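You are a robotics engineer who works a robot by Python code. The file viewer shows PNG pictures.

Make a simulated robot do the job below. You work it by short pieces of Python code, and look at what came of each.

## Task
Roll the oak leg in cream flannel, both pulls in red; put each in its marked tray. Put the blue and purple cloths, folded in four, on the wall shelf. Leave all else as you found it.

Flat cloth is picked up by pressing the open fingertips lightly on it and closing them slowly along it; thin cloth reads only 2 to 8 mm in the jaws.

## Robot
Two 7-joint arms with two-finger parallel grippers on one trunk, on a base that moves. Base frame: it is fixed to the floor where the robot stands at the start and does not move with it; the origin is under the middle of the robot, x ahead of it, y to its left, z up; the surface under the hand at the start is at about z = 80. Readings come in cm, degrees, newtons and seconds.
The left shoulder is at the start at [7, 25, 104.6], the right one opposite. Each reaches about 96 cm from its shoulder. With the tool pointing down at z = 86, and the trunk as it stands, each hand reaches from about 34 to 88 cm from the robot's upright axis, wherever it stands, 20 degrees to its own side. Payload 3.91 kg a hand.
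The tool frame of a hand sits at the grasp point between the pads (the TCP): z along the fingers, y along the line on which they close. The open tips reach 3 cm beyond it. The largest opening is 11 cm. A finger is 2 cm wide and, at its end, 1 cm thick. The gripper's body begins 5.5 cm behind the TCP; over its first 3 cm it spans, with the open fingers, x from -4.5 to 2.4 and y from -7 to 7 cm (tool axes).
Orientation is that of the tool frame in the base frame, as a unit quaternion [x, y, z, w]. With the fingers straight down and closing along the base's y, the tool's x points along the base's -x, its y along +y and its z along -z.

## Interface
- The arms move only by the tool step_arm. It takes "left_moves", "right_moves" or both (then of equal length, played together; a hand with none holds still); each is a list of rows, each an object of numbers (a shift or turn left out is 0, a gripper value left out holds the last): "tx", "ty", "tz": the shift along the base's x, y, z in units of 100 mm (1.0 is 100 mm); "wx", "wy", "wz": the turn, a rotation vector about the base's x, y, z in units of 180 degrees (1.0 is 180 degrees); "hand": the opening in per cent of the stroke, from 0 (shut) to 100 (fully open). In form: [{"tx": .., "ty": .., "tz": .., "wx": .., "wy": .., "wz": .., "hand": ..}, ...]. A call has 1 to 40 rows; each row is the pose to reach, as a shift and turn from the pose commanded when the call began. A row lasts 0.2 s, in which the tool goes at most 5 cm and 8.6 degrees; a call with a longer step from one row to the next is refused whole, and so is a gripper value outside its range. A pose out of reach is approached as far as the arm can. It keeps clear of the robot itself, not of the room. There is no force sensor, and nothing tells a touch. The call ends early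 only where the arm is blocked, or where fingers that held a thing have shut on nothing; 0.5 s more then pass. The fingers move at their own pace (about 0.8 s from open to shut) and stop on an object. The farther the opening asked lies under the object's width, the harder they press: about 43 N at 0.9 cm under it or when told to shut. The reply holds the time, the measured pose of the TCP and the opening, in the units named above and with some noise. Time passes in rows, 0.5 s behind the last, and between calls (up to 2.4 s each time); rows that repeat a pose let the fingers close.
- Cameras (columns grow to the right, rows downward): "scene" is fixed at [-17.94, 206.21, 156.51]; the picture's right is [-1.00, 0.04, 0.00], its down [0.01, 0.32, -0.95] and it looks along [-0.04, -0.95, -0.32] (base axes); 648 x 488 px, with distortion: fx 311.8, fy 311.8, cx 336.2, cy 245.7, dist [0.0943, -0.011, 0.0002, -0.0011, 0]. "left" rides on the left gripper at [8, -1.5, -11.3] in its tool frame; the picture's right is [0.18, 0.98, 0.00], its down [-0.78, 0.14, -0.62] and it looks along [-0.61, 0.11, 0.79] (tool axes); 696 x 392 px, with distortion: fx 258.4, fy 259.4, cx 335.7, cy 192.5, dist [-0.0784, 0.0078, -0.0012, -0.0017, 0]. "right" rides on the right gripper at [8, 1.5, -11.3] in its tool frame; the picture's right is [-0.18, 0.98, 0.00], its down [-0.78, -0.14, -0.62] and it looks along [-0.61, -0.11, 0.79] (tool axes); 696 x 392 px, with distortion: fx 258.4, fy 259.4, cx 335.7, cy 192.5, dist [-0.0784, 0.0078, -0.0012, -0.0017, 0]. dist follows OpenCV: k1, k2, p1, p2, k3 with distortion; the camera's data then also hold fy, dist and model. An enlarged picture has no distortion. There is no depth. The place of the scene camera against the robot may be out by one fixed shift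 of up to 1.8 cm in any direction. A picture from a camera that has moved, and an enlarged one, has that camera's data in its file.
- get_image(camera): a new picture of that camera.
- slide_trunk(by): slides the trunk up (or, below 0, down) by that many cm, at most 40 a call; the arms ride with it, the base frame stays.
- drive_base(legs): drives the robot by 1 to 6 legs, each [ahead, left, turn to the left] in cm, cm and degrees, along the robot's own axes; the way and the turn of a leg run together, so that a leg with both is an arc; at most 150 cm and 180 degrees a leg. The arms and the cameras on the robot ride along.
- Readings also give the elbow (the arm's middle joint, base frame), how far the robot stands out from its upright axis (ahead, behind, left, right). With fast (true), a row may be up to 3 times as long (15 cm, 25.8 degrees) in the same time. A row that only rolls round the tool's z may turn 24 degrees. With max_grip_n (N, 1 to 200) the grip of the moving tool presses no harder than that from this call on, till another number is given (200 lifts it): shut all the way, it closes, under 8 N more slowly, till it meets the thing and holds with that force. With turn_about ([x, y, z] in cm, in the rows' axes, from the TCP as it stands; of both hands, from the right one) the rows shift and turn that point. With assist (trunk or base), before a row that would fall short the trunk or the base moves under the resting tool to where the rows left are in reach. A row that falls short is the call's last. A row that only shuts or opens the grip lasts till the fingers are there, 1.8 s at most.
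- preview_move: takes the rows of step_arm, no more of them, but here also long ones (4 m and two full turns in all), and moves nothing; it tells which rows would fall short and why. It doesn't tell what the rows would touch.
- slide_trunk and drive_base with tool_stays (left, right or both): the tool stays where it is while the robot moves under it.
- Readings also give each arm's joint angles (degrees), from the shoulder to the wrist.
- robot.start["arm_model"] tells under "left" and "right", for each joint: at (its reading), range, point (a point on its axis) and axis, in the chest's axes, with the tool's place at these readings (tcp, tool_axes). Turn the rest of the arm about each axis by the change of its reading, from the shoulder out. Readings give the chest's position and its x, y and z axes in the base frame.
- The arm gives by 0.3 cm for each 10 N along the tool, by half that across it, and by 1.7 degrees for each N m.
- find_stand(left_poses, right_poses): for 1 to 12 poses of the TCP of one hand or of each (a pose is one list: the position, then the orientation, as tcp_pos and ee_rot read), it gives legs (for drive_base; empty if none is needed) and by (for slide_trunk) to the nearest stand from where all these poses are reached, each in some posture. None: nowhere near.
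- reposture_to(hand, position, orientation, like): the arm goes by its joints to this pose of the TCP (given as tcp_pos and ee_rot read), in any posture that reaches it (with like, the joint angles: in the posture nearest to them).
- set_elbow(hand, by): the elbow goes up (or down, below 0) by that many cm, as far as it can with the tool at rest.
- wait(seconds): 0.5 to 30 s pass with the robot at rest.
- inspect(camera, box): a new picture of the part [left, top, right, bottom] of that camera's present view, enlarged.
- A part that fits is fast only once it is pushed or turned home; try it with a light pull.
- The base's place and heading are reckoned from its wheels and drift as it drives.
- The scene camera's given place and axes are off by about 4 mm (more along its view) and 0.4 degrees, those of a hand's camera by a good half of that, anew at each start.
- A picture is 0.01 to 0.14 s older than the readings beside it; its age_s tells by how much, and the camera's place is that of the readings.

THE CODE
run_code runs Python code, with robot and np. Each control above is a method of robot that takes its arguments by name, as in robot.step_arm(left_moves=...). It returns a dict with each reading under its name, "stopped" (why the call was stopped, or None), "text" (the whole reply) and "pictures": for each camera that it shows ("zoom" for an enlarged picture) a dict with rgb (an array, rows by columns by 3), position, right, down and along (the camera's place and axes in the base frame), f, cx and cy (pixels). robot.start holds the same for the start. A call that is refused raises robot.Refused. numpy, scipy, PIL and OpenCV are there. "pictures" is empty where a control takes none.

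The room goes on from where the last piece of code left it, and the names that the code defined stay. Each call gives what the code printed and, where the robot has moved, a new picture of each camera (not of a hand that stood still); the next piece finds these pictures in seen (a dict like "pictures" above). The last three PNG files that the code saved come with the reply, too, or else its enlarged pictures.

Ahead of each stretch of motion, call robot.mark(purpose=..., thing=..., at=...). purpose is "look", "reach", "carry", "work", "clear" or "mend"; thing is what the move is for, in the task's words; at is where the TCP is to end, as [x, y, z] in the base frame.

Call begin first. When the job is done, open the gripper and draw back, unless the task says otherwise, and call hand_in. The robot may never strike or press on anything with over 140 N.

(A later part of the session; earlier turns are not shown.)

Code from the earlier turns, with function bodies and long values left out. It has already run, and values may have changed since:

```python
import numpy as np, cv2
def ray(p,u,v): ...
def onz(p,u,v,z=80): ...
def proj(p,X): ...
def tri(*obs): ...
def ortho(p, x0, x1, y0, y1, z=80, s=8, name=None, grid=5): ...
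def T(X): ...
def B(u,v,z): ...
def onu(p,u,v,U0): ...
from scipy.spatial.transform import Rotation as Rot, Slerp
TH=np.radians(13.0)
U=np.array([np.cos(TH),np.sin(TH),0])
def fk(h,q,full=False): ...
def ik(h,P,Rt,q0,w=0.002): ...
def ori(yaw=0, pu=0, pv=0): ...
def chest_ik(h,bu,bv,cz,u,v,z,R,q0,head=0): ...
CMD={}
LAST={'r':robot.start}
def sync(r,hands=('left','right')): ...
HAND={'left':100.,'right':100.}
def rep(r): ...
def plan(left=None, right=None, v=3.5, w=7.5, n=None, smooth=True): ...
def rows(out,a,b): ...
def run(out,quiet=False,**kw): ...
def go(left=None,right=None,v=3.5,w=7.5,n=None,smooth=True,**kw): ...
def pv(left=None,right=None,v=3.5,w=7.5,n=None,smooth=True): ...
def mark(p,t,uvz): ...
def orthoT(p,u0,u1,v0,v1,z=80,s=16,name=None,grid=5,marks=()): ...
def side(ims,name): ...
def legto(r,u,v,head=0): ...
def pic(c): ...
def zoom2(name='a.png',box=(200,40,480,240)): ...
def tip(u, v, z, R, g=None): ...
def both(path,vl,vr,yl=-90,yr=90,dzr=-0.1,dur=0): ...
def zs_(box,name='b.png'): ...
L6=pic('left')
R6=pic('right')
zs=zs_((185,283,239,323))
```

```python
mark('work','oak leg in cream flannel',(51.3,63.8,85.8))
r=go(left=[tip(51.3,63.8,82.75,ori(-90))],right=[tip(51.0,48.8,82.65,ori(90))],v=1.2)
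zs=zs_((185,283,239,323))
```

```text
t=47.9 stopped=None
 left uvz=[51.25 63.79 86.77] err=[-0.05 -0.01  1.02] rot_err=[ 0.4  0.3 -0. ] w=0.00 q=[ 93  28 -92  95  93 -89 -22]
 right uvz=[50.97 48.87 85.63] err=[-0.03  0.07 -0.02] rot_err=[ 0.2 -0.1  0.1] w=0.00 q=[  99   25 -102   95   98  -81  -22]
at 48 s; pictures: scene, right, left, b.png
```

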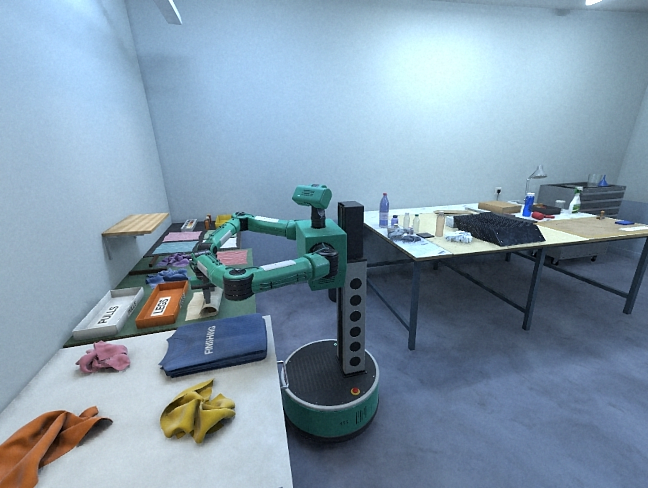

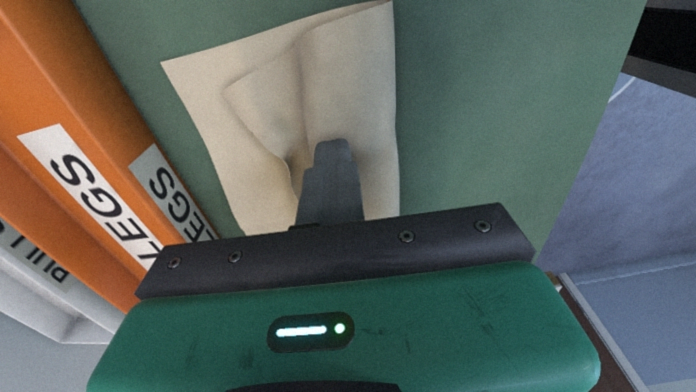

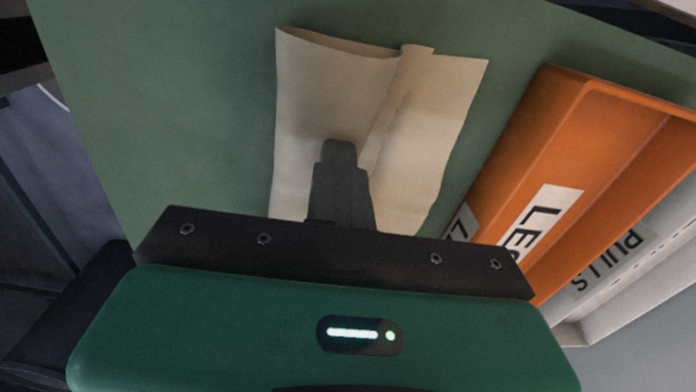

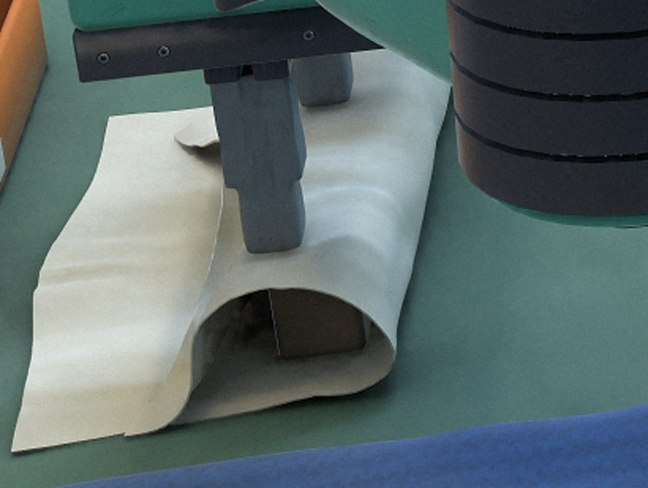

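```python
def arc(piv,d,h,v,R,z0,phis,press=0.2,off=0.75):
    r_=np.hypot(d,h)-press;p0=np.arctan2(d,h)
    return [tip(piv+r_*np.sin(np.radians(p)-p0)+off,v,z0+r_*np.cos(np.radians(p)-p0),R) for p in phis]
ph=[0,12,24,36,48,60,72]
mark('work','oak leg in cream flannel',(55.5,63.8,85))
r=go(left=arc(51.5,1.0,3.87,63.8,ori(-90),79.9,ph),right=arc(51.3,1.05,2.7,48.8,ori(90),79.8,ph),v=1.0)
zoom2(box=(200,10,480,200));zs=zs_((180,280,240,325))
```

```text
t=50.4 stopped=None
 left uvz=[55.52 63.89 84.89] err=[ 0.07  0.09 -0.05] rot_err=[0.1 0.1 0.1] w=0.00 q=[ 92  25 -93  87  92 -88 -28]
 right uvz=[54.15 48.91 84.39] err=[ 0.01  0.11 -0.12] rot_err=[ 0.1 -0.1  0.1] w=0.00 q=[  98   23 -102   89   97  -81  -26]
at 50 s; pictures: scene, right, left, a.png, b.png
```

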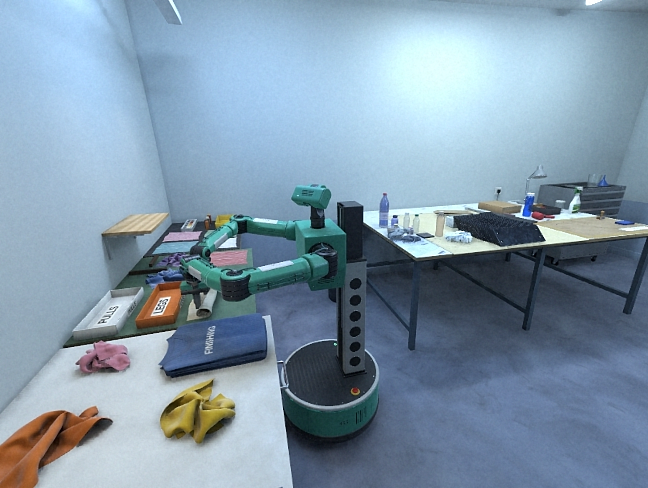

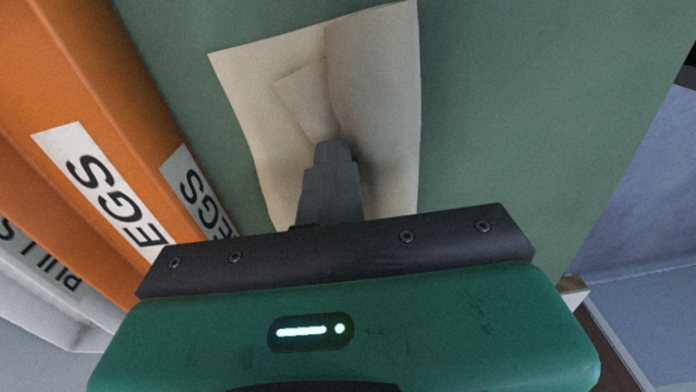

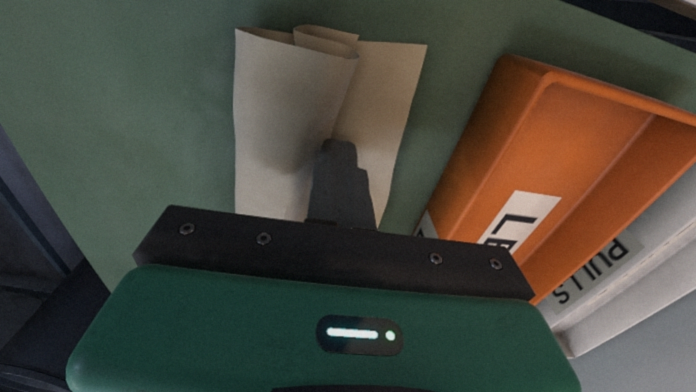

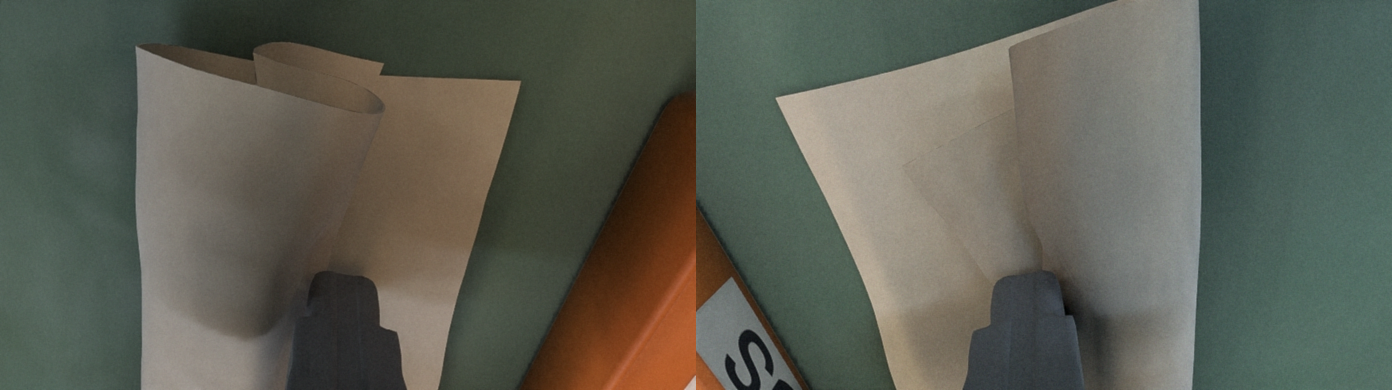

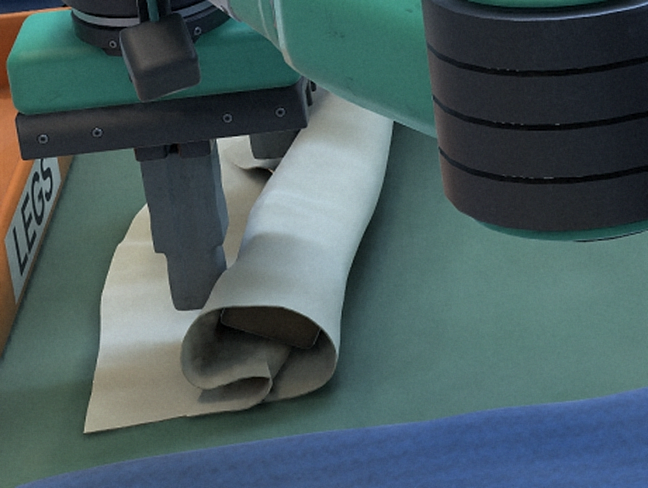

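```python
mark('work','oak leg in cream flannel',(54.5,63.8,88))
r=go(left=[tip(56.6,63.8,81.5,ori(-90)),tip(56.8,63.8,84.2,ori(-90)),tip(54.6,63.8,85.3,ori(-90))],right=[tip(55.3,48.8,81.2,ori(90)),tip(55.6,48.8,84.2,ori(90)),tip(53.5,48.8,85.3,ori(90))],v=[0.7,1.5,1.5])
zs=zs_((180,280,240,325))
def pair(z=83.3,u0=42,u1=68,vl=(55,75),vr=(38,58),name='a.png'):
    L=pic('left');R=pic('right')
    side([orthoT(L,u0,u1,*vl,z=80.2,s=20),orthoT(R,u0,u1,*vr,z=80.2,s=20),orthoT(L,u0,u1,*vl,z=z,s=20),orthoT(R,u0,u1,*vr,z=z,s=20)],name);return L,R
L7,R7=pair(82.5)
```

```text
t=52.3 stopped=None
 left uvz=[54.69 63.88 88.29] err=[ 0.09  0.08 -0.01] rot_err=[0.1 0.1 0.1] w=0.00 q=[ 95  26 -93  89  95 -90 -27]
 right uvz=[53.47 48.86 88.25] err=[-0.03  0.06 -0.05] rot_err=[ 0.2 -0.1  0.1] w=0.00 q=[ 101   24 -100   90  100  -84  -25]
at 52 s; pictures: scene, right, left, b.png, a.png
```

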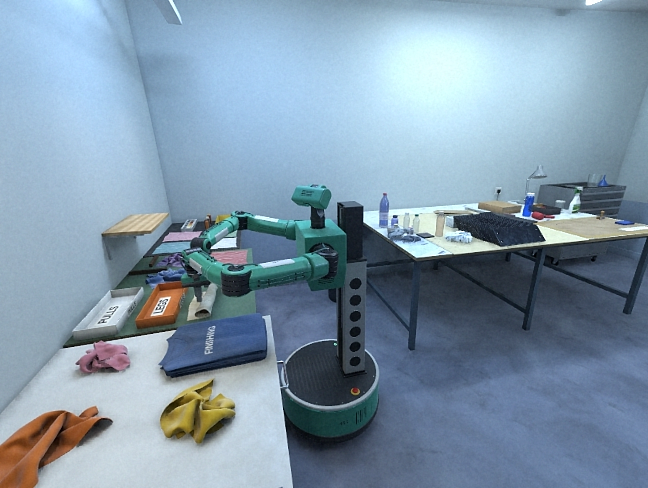

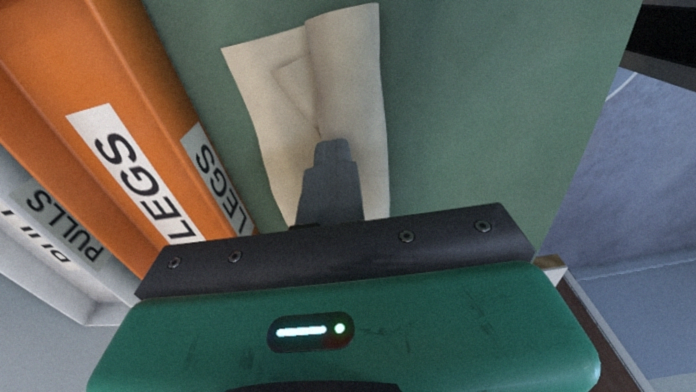

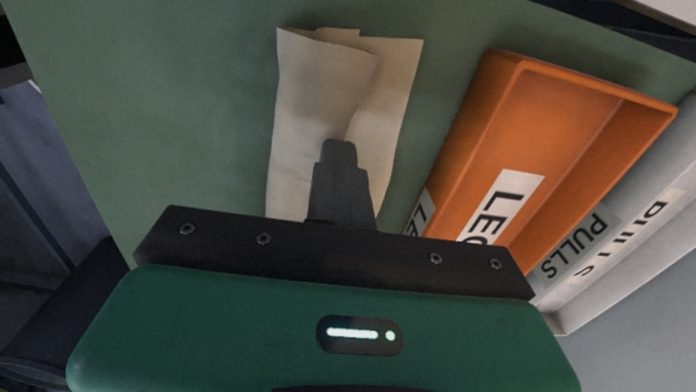

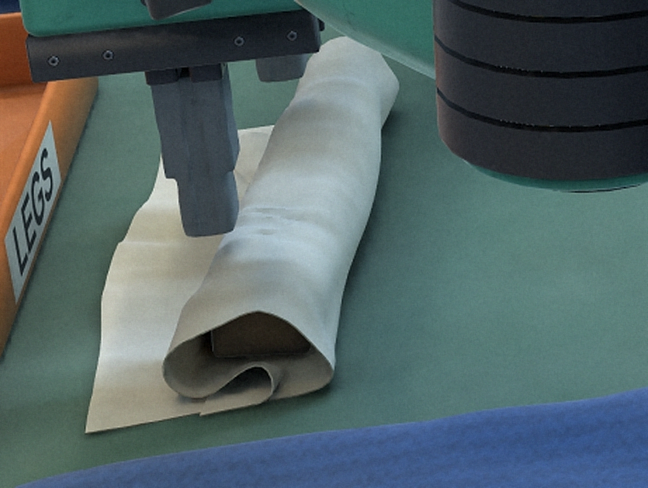

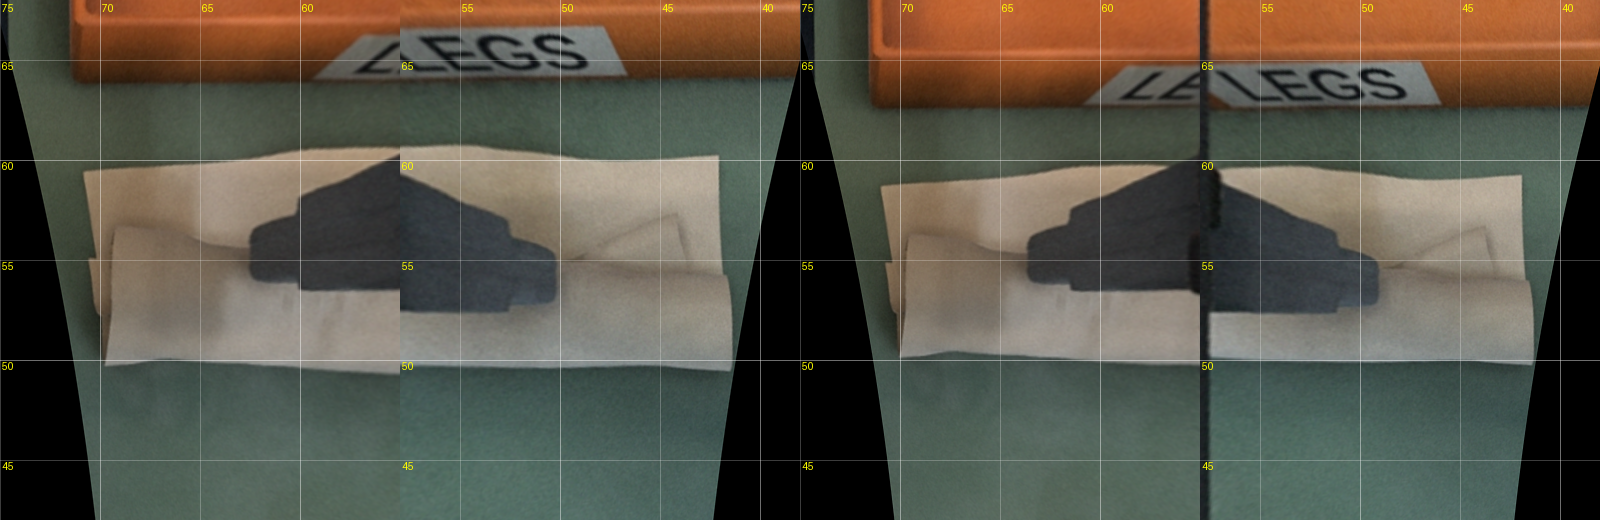

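```python
print(T(onz(zs,215,358,80.5)),T(onz(zs,313,349,80.5)))
mark('work','oak leg in cream flannel',(54.7,63.8,86.1))
r=go(left=[tip(54.7,63.8,83.1,ori(-90))],right=[tip(53.6,48.8,83.0,ori(90))],v=1.0)
zs=zs_((180,280,240,325))
```

```text
[55.55 65.02 80.5 ] [51.58 65.33 80.5 ]
t=53.2 stopped=None
 left uvz=[54.77 63.82 86.48] err=[0.07 0.02 0.38] rot_err=[ 0.2 -0.   0.1] w=0.00 q=[ 94  25 -93  88  93 -88 -27]
 right uvz=[53.54 48.91 86.06] err=[-0.06  0.11  0.06] rot_err=[ 0.1 -0.2  0.1] w=0.00 q=[  99   23 -101   90   98  -82  -25]
at 53 s; pictures: scene, right, left, b.png
```

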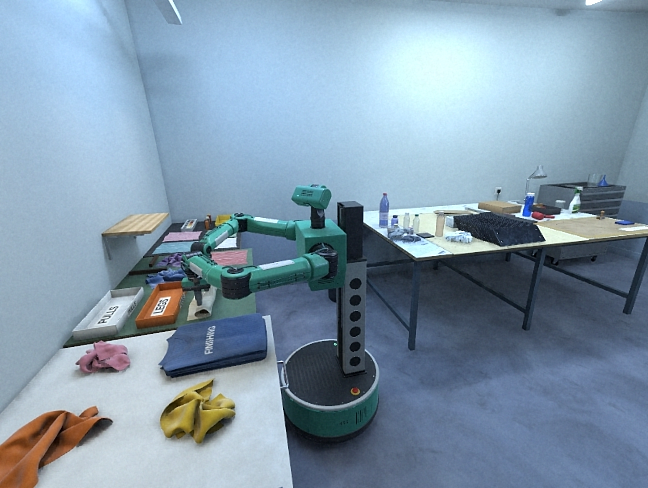

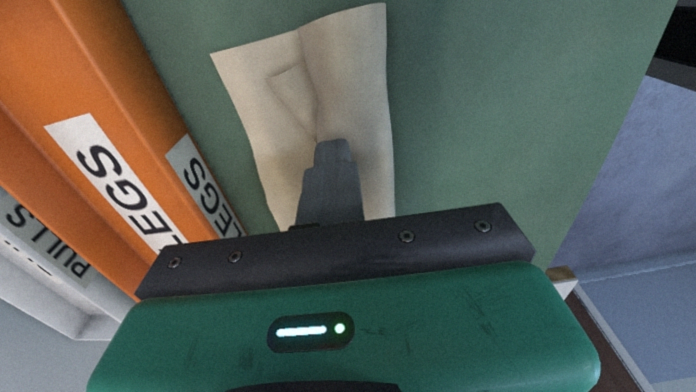

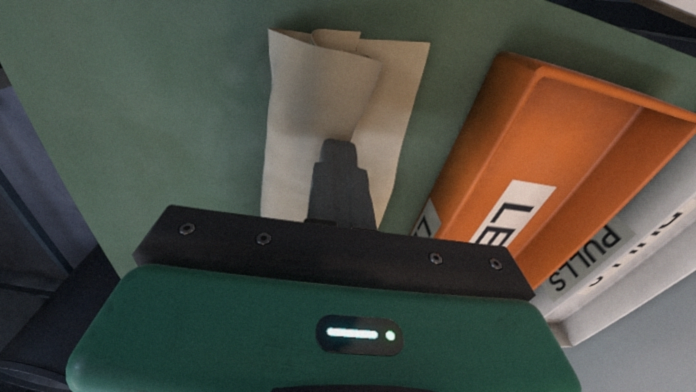

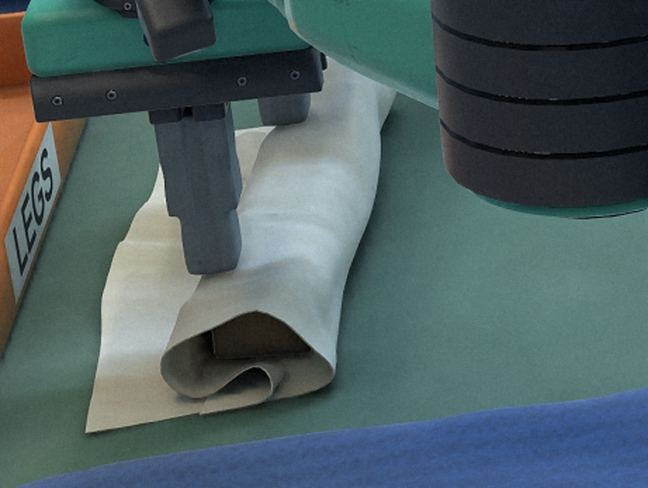

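```python
ph=[12,24,36,48,60,72]
mark('work','oak leg in cream flannel',(58,63.8,88.4))
Lp=arc(54.95,1.0,3.38,63.8,ori(-90),80.1,ph)+[tip(59.5,63.8,81.6,ori(-90)),tip(59.8,63.8,84.6,ori(-90)),tip(57.8,63.8,85.6,ori(-90))]
Rp=arc(53.9,1.05,3.15,48.8,ori(90),79.9,ph)+[tip(58.4,48.8,81.3,ori(90)),tip(58.7,48.8,84.2,ori(90)),tip(56.8,48.8,85.0,ori(90))]
r=go(left=Lp,right=Rp,v=[1]*6+[0.7,1.5,1.5])
zs=zs_((175,280,235,325))
L7,R7=pair(82.5,44,70)
```

```text
t=56.8 stopped=None
 left uvz=[57.88 63.9  88.63] err=[0.08 0.1  0.03] rot_err=[0.1 0.1 0.1] w=0.00 q=[ 95  23 -92  82  94 -90 -32]
 right uvz=[56.78 48.8  88.  ] err=[-0.02 -0.   -0.  ] rot_err=[ 0.1 -0.1  0.1] w=0.00 q=[ 100   21 -100   83  100  -84  -30]
at 57 s; pictures: scene, right, left, b.png, a.png
```

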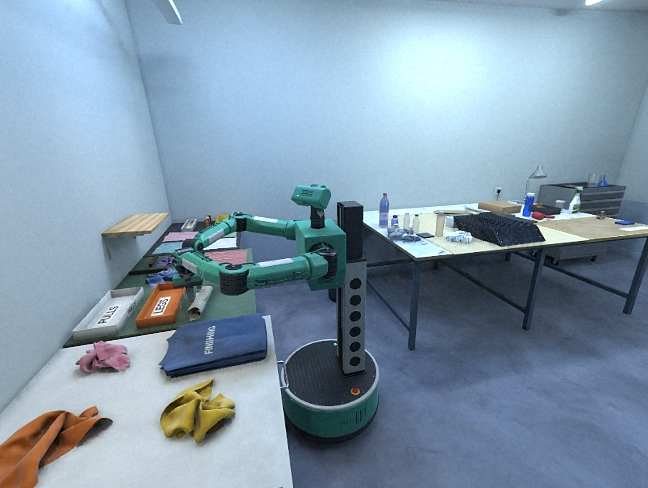

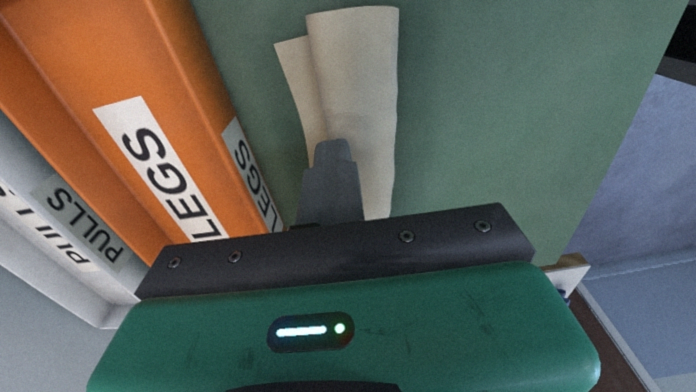

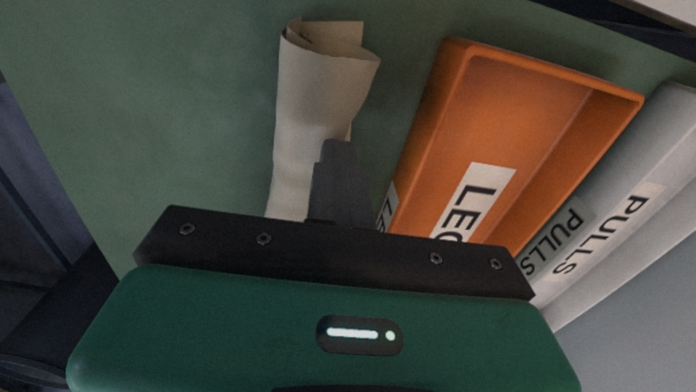

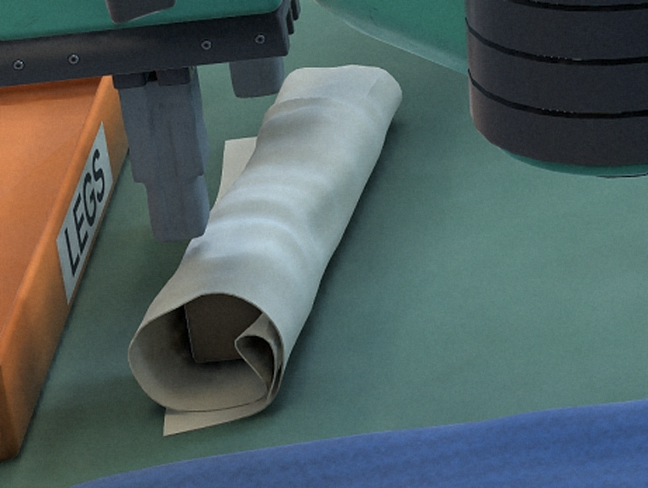

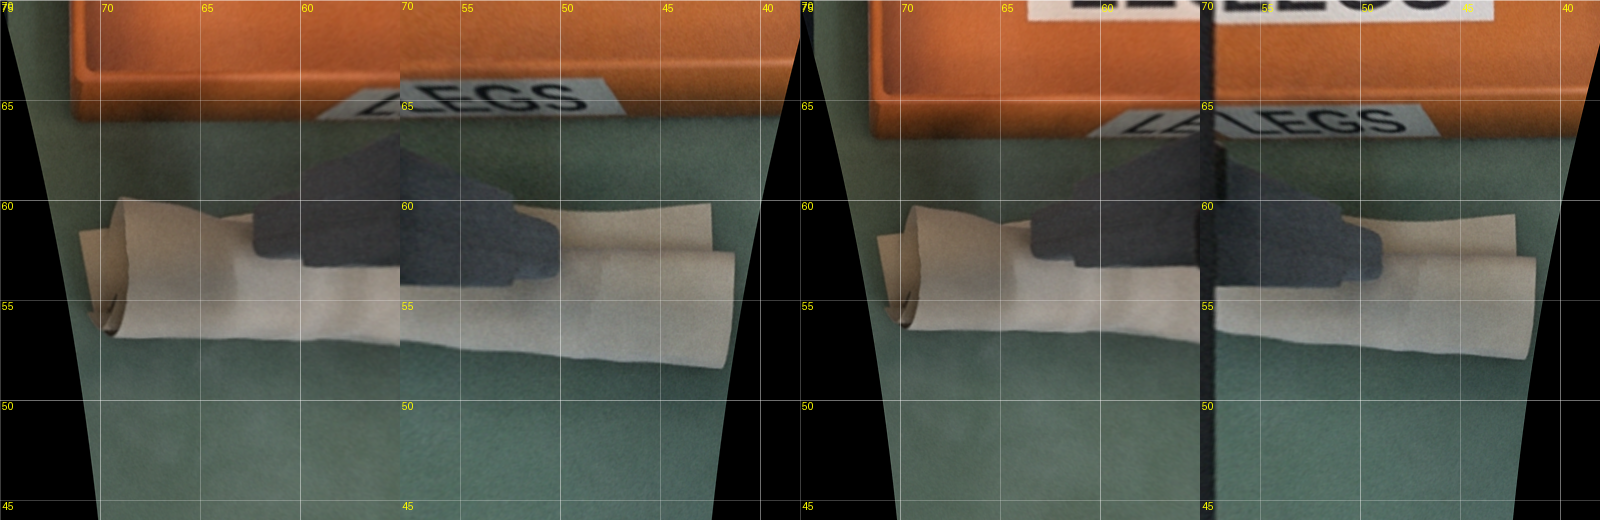

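```python
r=LAST['r'];qL=r['left_joint angles'];qR=r['right_joint angles']
for bu in (-4,-1):
 for cz in (104.5,96):
  print('base',bu,'chest',cz)
  for h,q0,wp in(('left',qL,tip(87.5,8.3,80.6,ori(0,35))),('right',qR,tip(91.2,-11,81,ori(90,30))),('right',qR,tip(91.2,-11,81,ori(90,36))),('left',qL,tip(36,1.9,79.8,ori(-90))),('right',qR,tip(36,-13.1,79.8,ori(90)))):
    q,e,el=chest_ik(h,bu,-5.6,cz,*wp[0],wp[1],q0);w=fk(h,q,True)[2][5]
    print(' ',h,np.round(q),round(e,2),'elbow',np.round(el+[bu,-5.6,0]),'wrist',np.round(w+[bu,-5.6,cz],1))
zz=zs_((170,225,260,293))
for h in('left','right'):
    P,Rt,pts=fk(h,r[h+'_joint angles'],True);C=np.array(r['chest position']);A=np.array(r['chest axes']).T
    W=C+A@pts[5];print(h,T(W),proj(zz,[W,W+[0,0,5],W+5*U]))
```

```text
base -4 chest 104.5
  left [ 86.  12. -93.  42.  69. -56.  38.] 0.0 elbow [ 42.  25. 102.] wrist [74.9  8.3 98.6]
  right [  87.  -11. -102.    6.   91.  -55.  -69.] 2.69 elbow [ 41. -21. 102.] wrist [ 77.2 -11.8  99.8]
  right [  86.  -12. -106.    6.   91.  -50.  -67.] 1.13 elbow [ 41. -21. 101.] wrist [ 77.  -11.4  98.7]
  left [ 90.  32. -95. 128.  87. -86.   6.] 0.0 elbow [ 38.  39. 104.] wrist [ 36.    1.9 101.8]
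  right [  98.   31. -103.  127.   90.  -79.    6.] 0.0 elbow [ 38. -49. 109.] wrist [ 36.  -13.1 101.8]
base -4 chest 96
  left [ 93.  12. -92.  43.  73. -61.  36.] 0.0 elbow [42. 26. 98.] wrist [74.9  8.3 98.6]
  right [  93.  -11. -101.    6.   92.  -61.  -71.] 2.63 elbow [ 41. -21.  98.] wrist [ 77.3 -11.8  99.5]
  right [  93.  -12. -104.    6.   93.  -56.  -69.] 0.97 elbow [ 41. -21.  97.] wrist [ 77.2 -11.3  98.6]
  left [ 99.  32. -90. 127. 100. -89.   5.] 0.0 elbow [ 37.  39. 102.] wrist [ 36.    1.9 101.8]
  right [107.  31. -98. 127. 103. -82.   3.] 0.0 elbow [ 36. -50. 106.] wrist [ 36.  -13.1 101.8]
base -1 chest 104.5
  left [ 84.  17. -89.  54.  62. -60.  44.] 0.0 elbow [ 44.  29. 101.] wrist [74.9  8.3 98.6]
  right [  87.  -12. -105.    7.   93.  -57.  -68.] 0.13 elbow [ 44. -21. 102.] wrist [ 80.1 -11.  100. ]
  right [  90.   -2. -108.   30.   84.  -51.  -51.] 0.0 elbow [ 46. -28. 104.] wrist [ 78.3 -11.   98.8]
  left [ 89.  32. -95. 132.  86. -87.  10.] 0.0 elbow [ 41.  39. 104.] wrist [ 36.    1.9 101.8]
  right [  98.   30. -103.  132.   89.  -79.   11.] 0.0 elbow [ 41. -49. 109.] wrist [ 36.  -13.1 101.8]
base -1 chest 96
  left [ 91.  17. -89.  55.  68. -65.  42.] 0.0 elbow [44. 29. 97.] wrist [74.9  8.3 98.6]
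  right [  94.  -12. -104.    7.   95.  -64.  -70.] 0.1 elbow [ 44. -21.  98.] wrist [ 80.1 -11.  100. ]
  right [  96.   -1. -106.   31.   86.  -57.  -53.] 0.0 elbow [ 45. -28. 100.] wrist [ 78.3 -11.   98.8]
  left [100.  32. -90. 131. 100. -88.   9.] 0.0 elbow [ 40.  39. 102.] wrist [ 36.    1.9 101.8]
  right [108.  31. -98. 131. 103. -81.   8.] 0.0 elbow [ 39. -50. 107.] wrist [ 36.  -13.1 101.8]
left [ 57.54  63.63 107.93] [[123.   225.63]
 [110.53 148.1 ]
 [ 33.66 233.28]]
right [ 56.4   48.56 107.22] [[180.3  157.77]
 [169.62  86.88]
 [ 99.9  164.13]]
at 57 s; pictures: b.png
```

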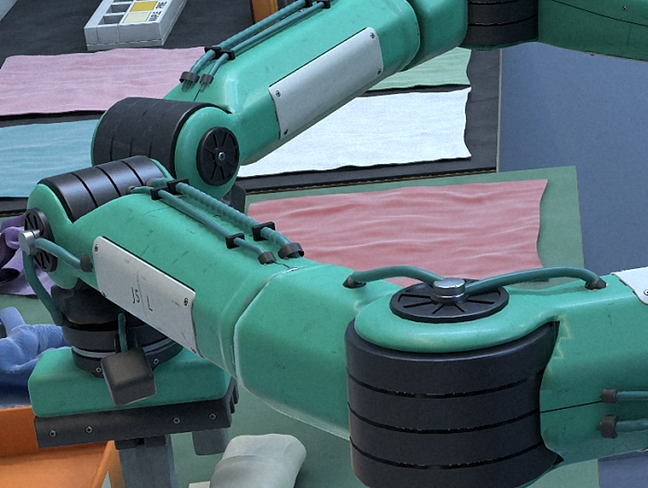

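```python
def basepose(r):
    x,y,hd=r['robot x, y, heading'];return np.array([x,y,0.]),Rot.from_rotvec([0,0,np.radians(hd)])
def pre(wp,bu,bv,head,r):
    # the pose to take now so that it becomes wp after the drive
    p0,Rb0=basepose(r);p1=B(bu,bv,0);Rb1=Rot.from_rotvec([0,0,TH+np.radians(head)]);D=Rb0*Rb1.inv()
    return (tuple(T(p0+D.apply(B(*wp[0])-p1))),D*wp[1],wp[2])
def drive(u,v,head=0,**kw):
    r=robot.drive_base(legs=[legto(LAST['r'],u,v,head)],**kw);sync(r);rep(r)
    print('base',T(list(r['robot x, y, heading'][:2])+[0]),r['robot x, y, heading'][2]-13);return r
r=LAST['r']
wl=pre(tip(76,8.6,90,ori(0,35),5.0),-0.5,-7,7,r);wr=pre(tip(79,-11,89.5,ori(90,33),4.5),-0.5,-7,7,r);print(wl,wr)
Lp=[((59,65,92),ori(-75,5),None),wl];Rp=[((59,47,92),ori(88,8),None),wr]
pv(left=Lp,right=Rp)
```

```text
((np.float64(67.84430661049232), np.float64(61.148304289795014), np.float64(92.45745613286698)), Rotation.from_matrix(array([[-0.82, -0.1 ,  0.57],
                            [-0.08,  1.  ,  0.06],
                            [-0.57,  0.  , -0.82]])), 5.0) ((np.float64(68.38101556397902), np.float64(41.31398168774833), np.float64(92.01601170383627)), Rotation.from_matrix(array([[ 0.1 , -0.83,  0.54],
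                            [-1.  , -0.08,  0.05],
                            [ 0.  , -0.54, -0.84]])), 4.5)
rows 13
every row is in reach
at 57 s; pictures: scene
```

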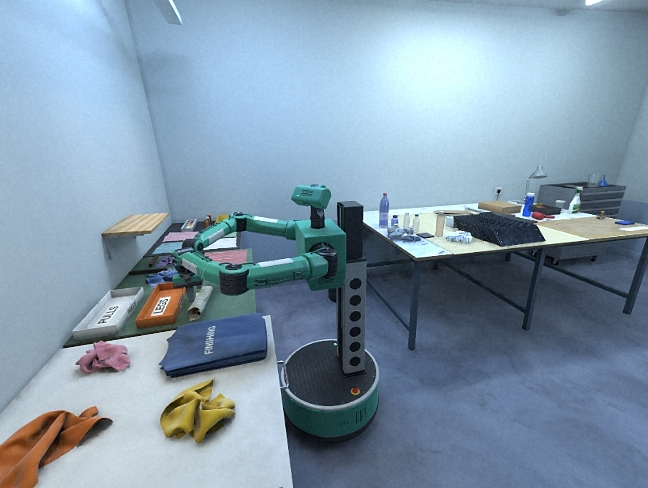

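```python
mark('reach','pulls',(74.3,8.6,92.5))
r=go(left=Lp,right=Rp)
r=drive(-0.5,-7,7)
L8=pic('left');R8=pic('right')
side([orthoT(L8,60,105,-30,35,z=82,s=12),orthoT(R8,60,105,-30,35,z=82,s=12)],'a.png')
```

```text
t=59.9 stopped=None
 left uvz=[67.85 61.2  92.43] err=[ 0.    0.05 -0.03] rot_err=[ 0.2  0.1 -0. ] w=5.02 q=[ 95  22 -91  82  65 -71  58]
 right uvz=[68.37 41.27 92.  ] err=[-0.02 -0.05 -0.02] rot_err=[ 0.1  0.2 -0.2] w=4.48 q=[ 104   27 -106   83   72  -68  -20]
t=63.5 stopped=None
 left uvz=[74.82  8.17 92.42] err=[0. 0. 0.] rot_err=[0. 0. 0.] w=5.02 q=[ 95  22 -91  82  65 -71  58]
 right uvz=[ 77.86 -11.45  92.09] err=[0. 0. 0.] rot_err=[0. 0. 0.] w=4.48 q=[ 104   27 -106   83   72  -68  -20]
base [ 0.   -7.15  0.  ] 7.100000000000001
at 64 s; pictures: scene, right, left, a.png
```

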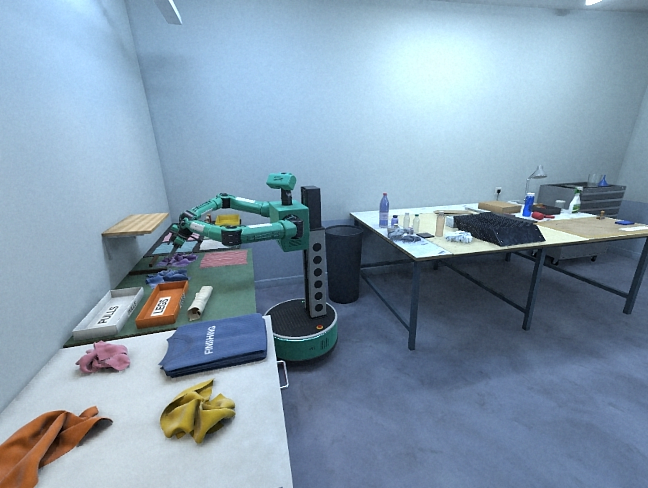

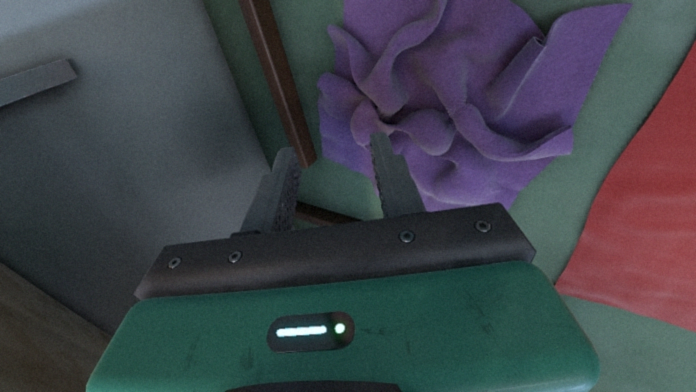

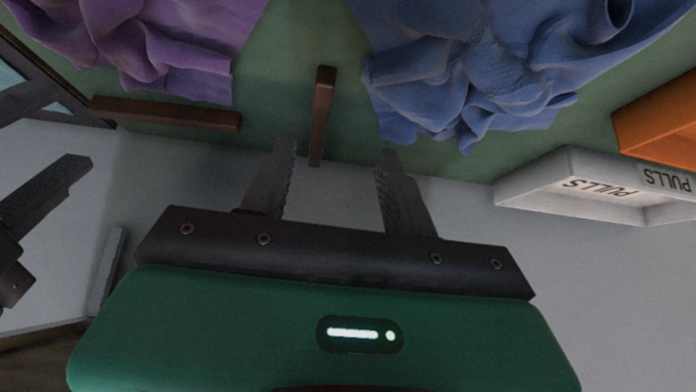

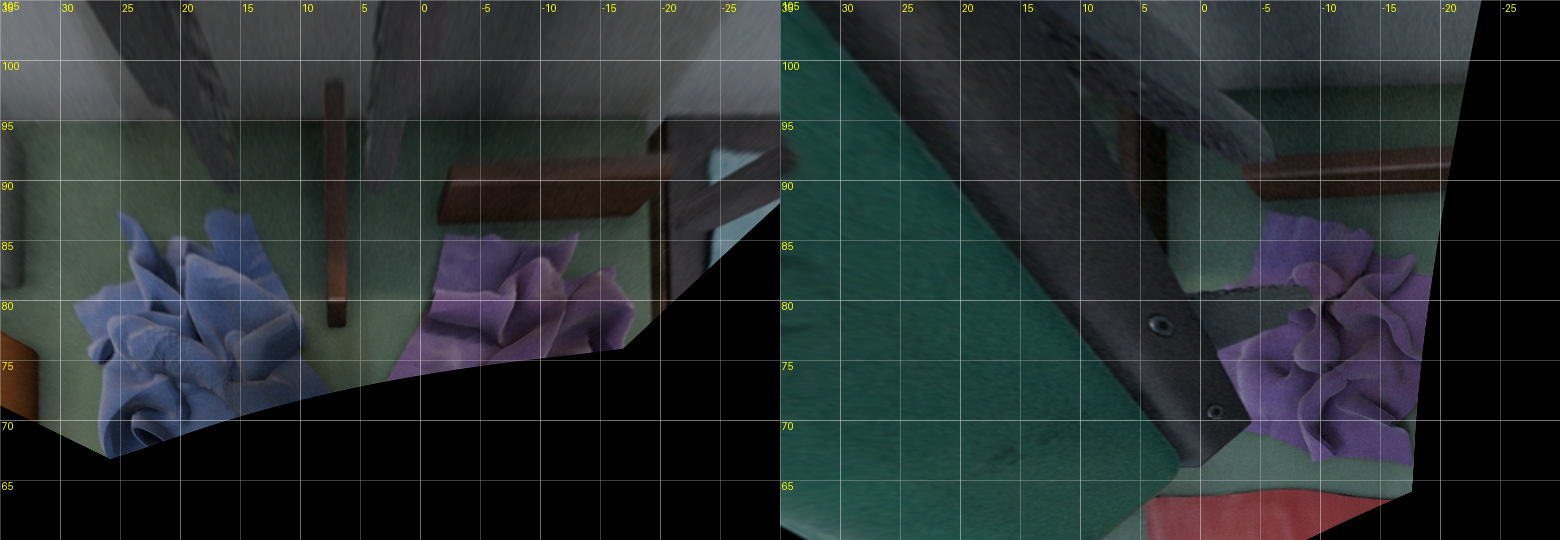

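```python
RL=ori(0.5,35);RR=Rot.from_rotvec([0,0,np.radians(3.3)])*ori(90,31)
Lp=[tip(86.5,6.9,84.8,RL,4.5),tip(89.5,6.95,80.85,RL,4.2)]
Rp=[tip(90.0,-12.2,85.2,RR,4.2),tip(91.7,-12.2,81.6,RR,4.0)]
pv(left=Lp,right=Rp,v=[2.5,1.3])
mark('reach','pulls',(87.8,6.95,83.3))
r=go(left=Lp,right=Rp,v=[2.5,1.3])
zoom2(box=(200,10,480,200));zs=zs_((120,215,228,296))
```

```text
rows 9
every row is in reach
t=65.8 stopped=None
 left uvz=[87.83  6.87 83.29] err=[ 0.05 -0.08 -0.02] rot_err=[ 0.1 -0.  -0.1] w=4.10 q=[ 86   3 -91  41  68 -56  37]
 right uvz=[ 90.24 -12.33  84.13] err=[ 0.08 -0.04 -0.04] rot_err=[ 0.2 -0.1  0.3] w=4.22 q=[  92   15 -102   48   79  -58  -47]
at 66 s; pictures: scene, right, left, a.png, b.png
```

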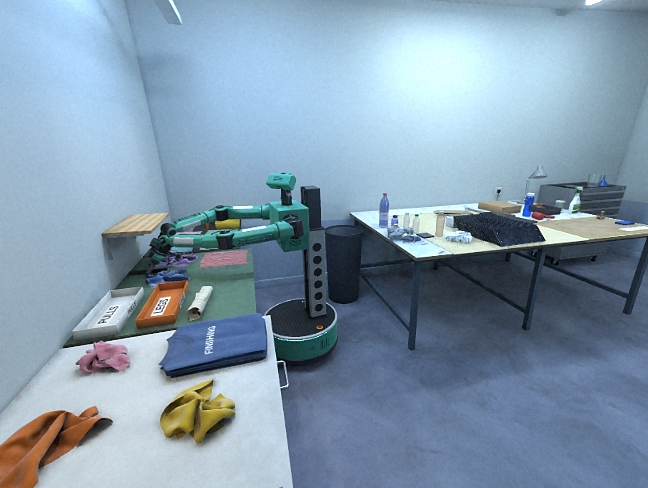

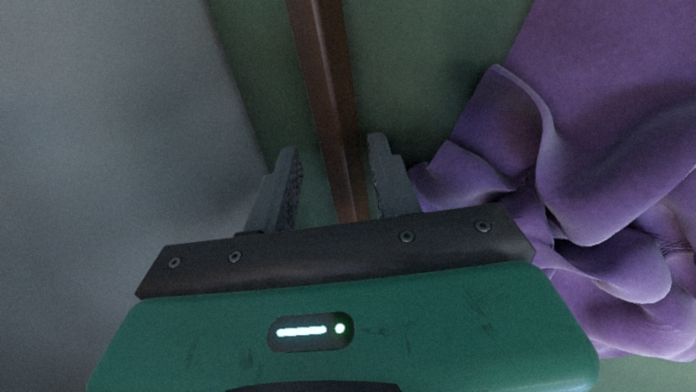

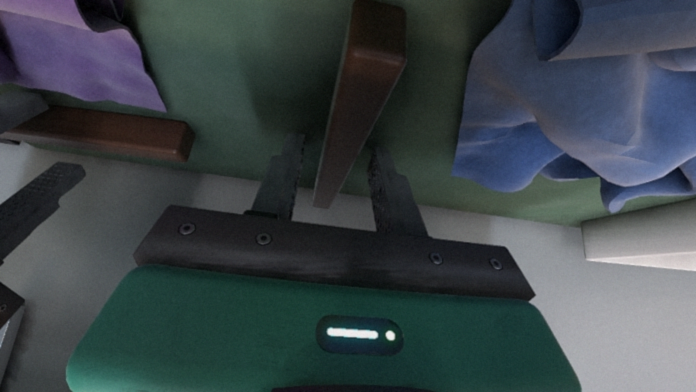

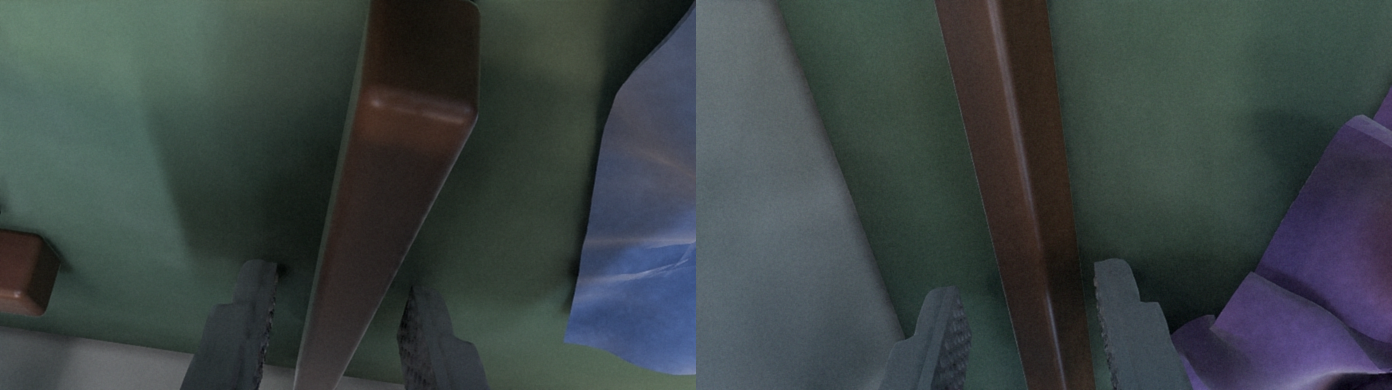

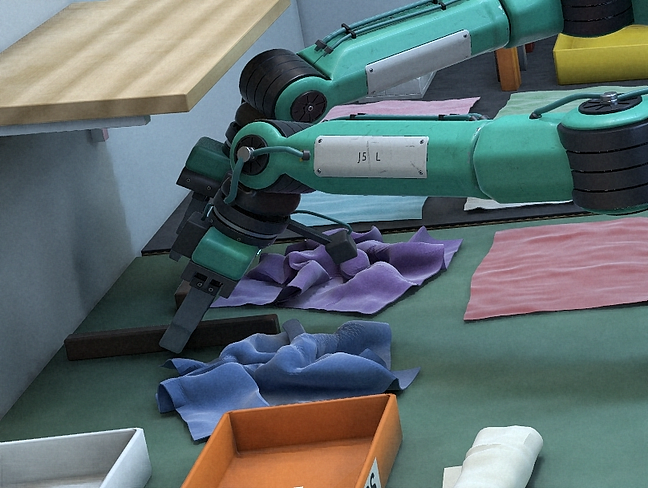

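```python
mark('reach','pulls',(87.8,6.95,83.3))
r=go(left=[(None,None,2.0),(None,None,0),(None,None,0)],right=[tip(91.55,-12.2,80.8,RR,2.0),tip(91.55,-12.2,80.7,RR,0),(None,None,0)],n=[4,1,2],smooth=False,max_grip_n=18)
zoom2(box=(200,10,480,200))
```

```text
t=67.5 stopped=None
 left uvz=[87.81  6.9  83.32] err=[ 0.03 -0.05  0.01] rot_err=[ 0.1 -0.1 -0.2] w=1.75 q=[ 86   3 -91  40  68 -56  37]
 right uvz=[ 90.04 -12.32  83.57] err=[ 0.03 -0.03  0.3 ] rot_err=[ 0.2 -0.2  0.1] w=2.17 q=[  91   15 -102   48   78  -57  -46]
at 68 s; pictures: scene, right, left, a.png
```

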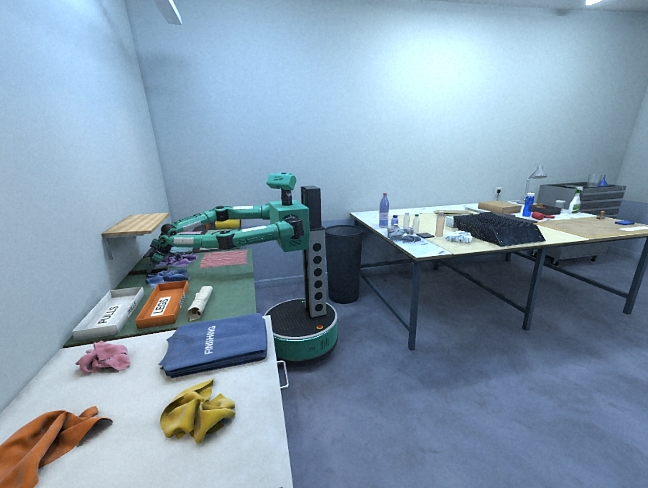

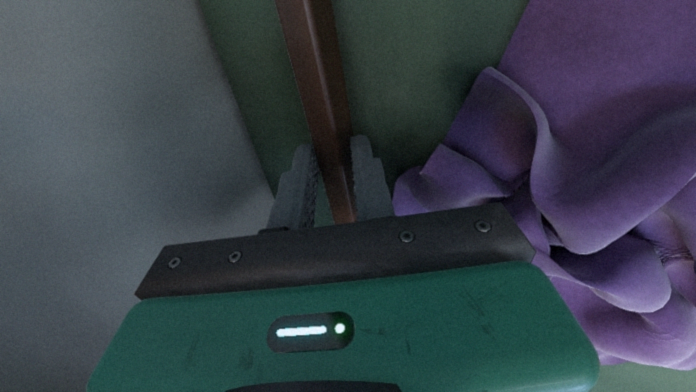

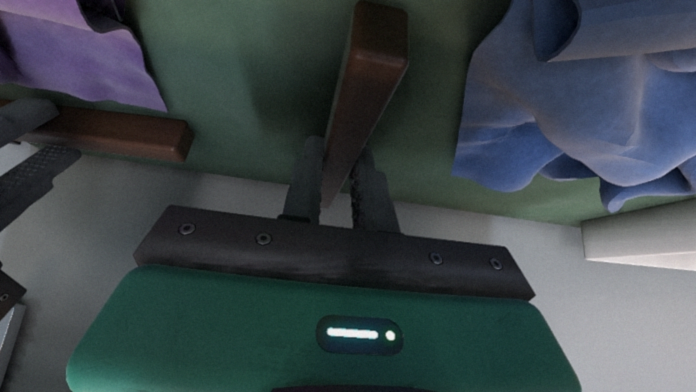

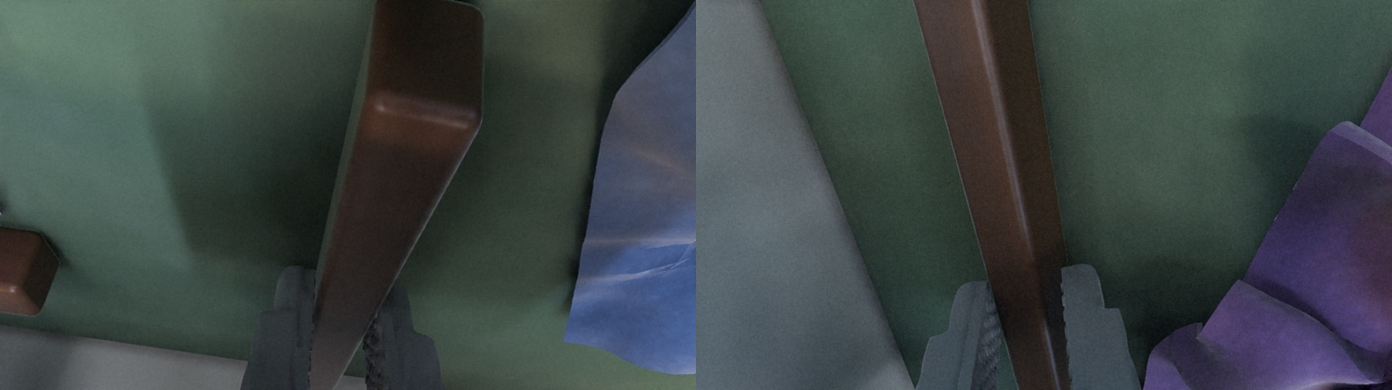

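```python
RZ=lambda a:Rot.from_rotvec([0,0,np.radians(a)])
RL2=RZ(-90)*ori(0,35)
Lp=[tip(87.0,6.95,83.6,RL),tip(81,7.3,87,RL),tip(68,11,89,RZ(-30)*RL),tip(47,16,87,RL2)]
Rp=[tip(88.8,-12.2,83.4,RZ(3.3)*ori(90,35)),tip(83.5,-12.0,86.8,RZ(3)*ori(90,35)),tip(69,-9.5,88.5,ori(90,33)),tip(48,-6.8,86,ori(90,31))]
pv(left=Lp,right=Rp,v=[1.3,2.5,3.5,3.5])
mark('carry','pulls',(46.5,-6.8,88.6))
r=go(left=Lp,right=Rp,v=[1.3,2.5,3.5,3.5])
L9=pic('left');R9=pic('right');zs=zs_((175,225,265,293))
side([orthoT(L9,28,68,-25,15,z=80,s=14),orthoT(R9,28,68,-25,15,z=80,s=14)],'a.png')
```

```text
rows 21
every row is in reach
t=72.8 stopped=None
 left uvz=[47.08 17.69 89.48] err=[ 0.08 -0.03  0.02] rot_err=[-0.3  0.  -0.1] w=1.75 q=[ 85  61 -82 116 113 -68 -46]
 right uvz=[46.49 -6.78 88.5 ] err=[ 0.03  0.02 -0.07] rot_err=[-0.2  0.2 -0. ] w=1.71 q=[ 107   23 -105  131   68  -87   27]
at 73 s; pictures: scene, right, left, b.png, a.png
```

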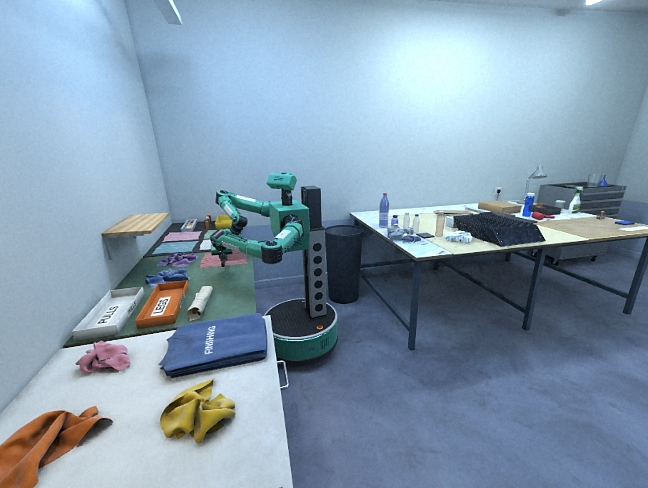

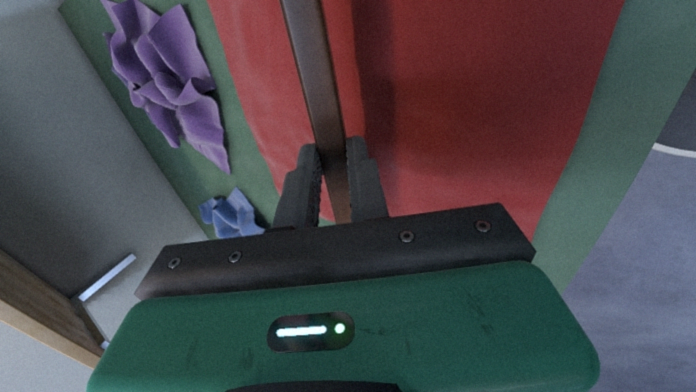

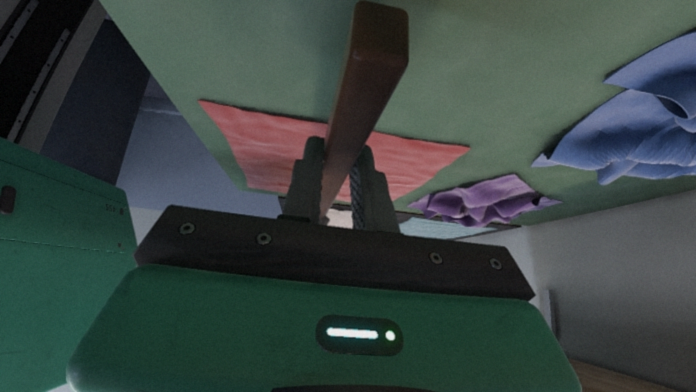

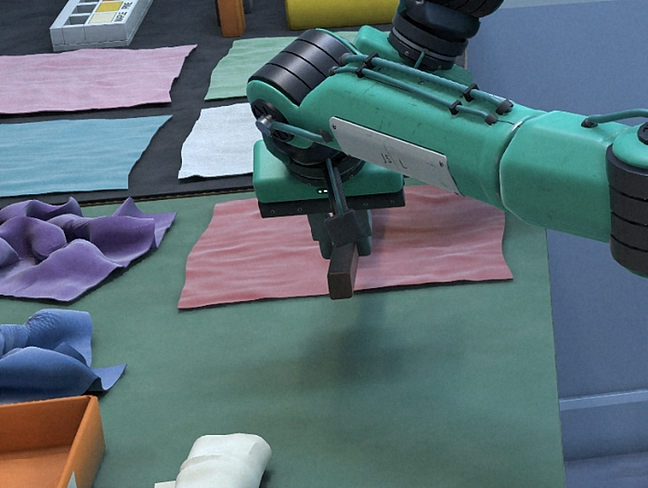

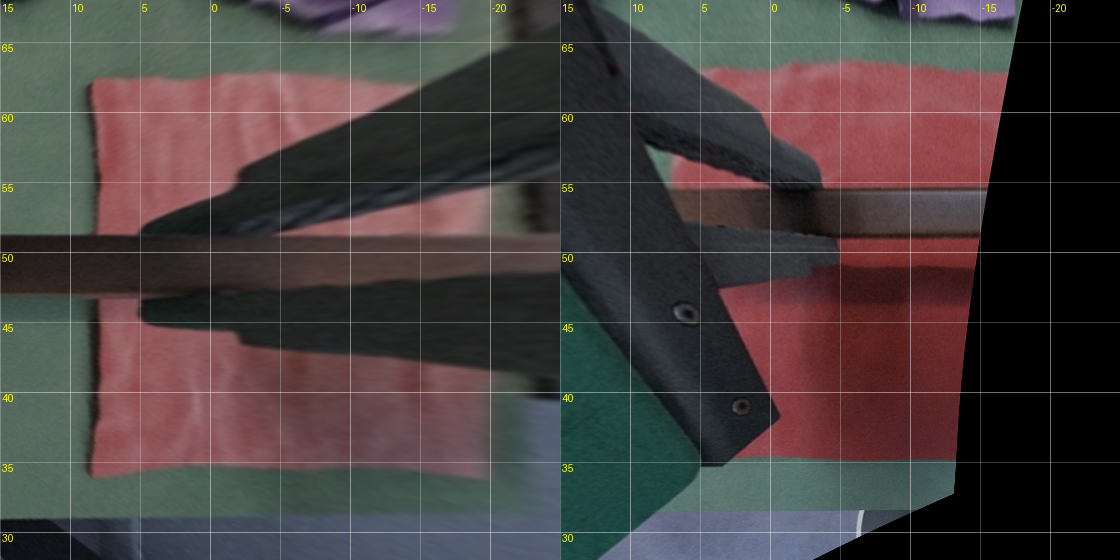

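```python
mark('carry','pulls',(47.6,-6.1,84.1))
r=go(right=[tip(47.6,-6.1,83.2,ori(90,3)),tip(47.6,-6.1,81.1,ori(90))],v=[1.5,0.8])
zr=robot.inspect(camera='right',box=[200,10,480,200])['pictures']['zoom']
```

```text
t=74.6 stopped=None
 left uvz=[47.04 17.7  89.47] err=[ 0.04 -0.02  0.01] rot_err=[-0.3  0.  -0.1] w=1.75 q=[ 84  61 -82 116 113 -68 -46]
 right uvz=[47.67 -6.08 84.23] err=[0.07 0.02 0.13] rot_err=[ 0.2 -0.3 -0.1] w=1.71 q=[  98   27 -101  115   93  -80    5]
at 75 s; pictures: scene, right, 112_zoom.png
```

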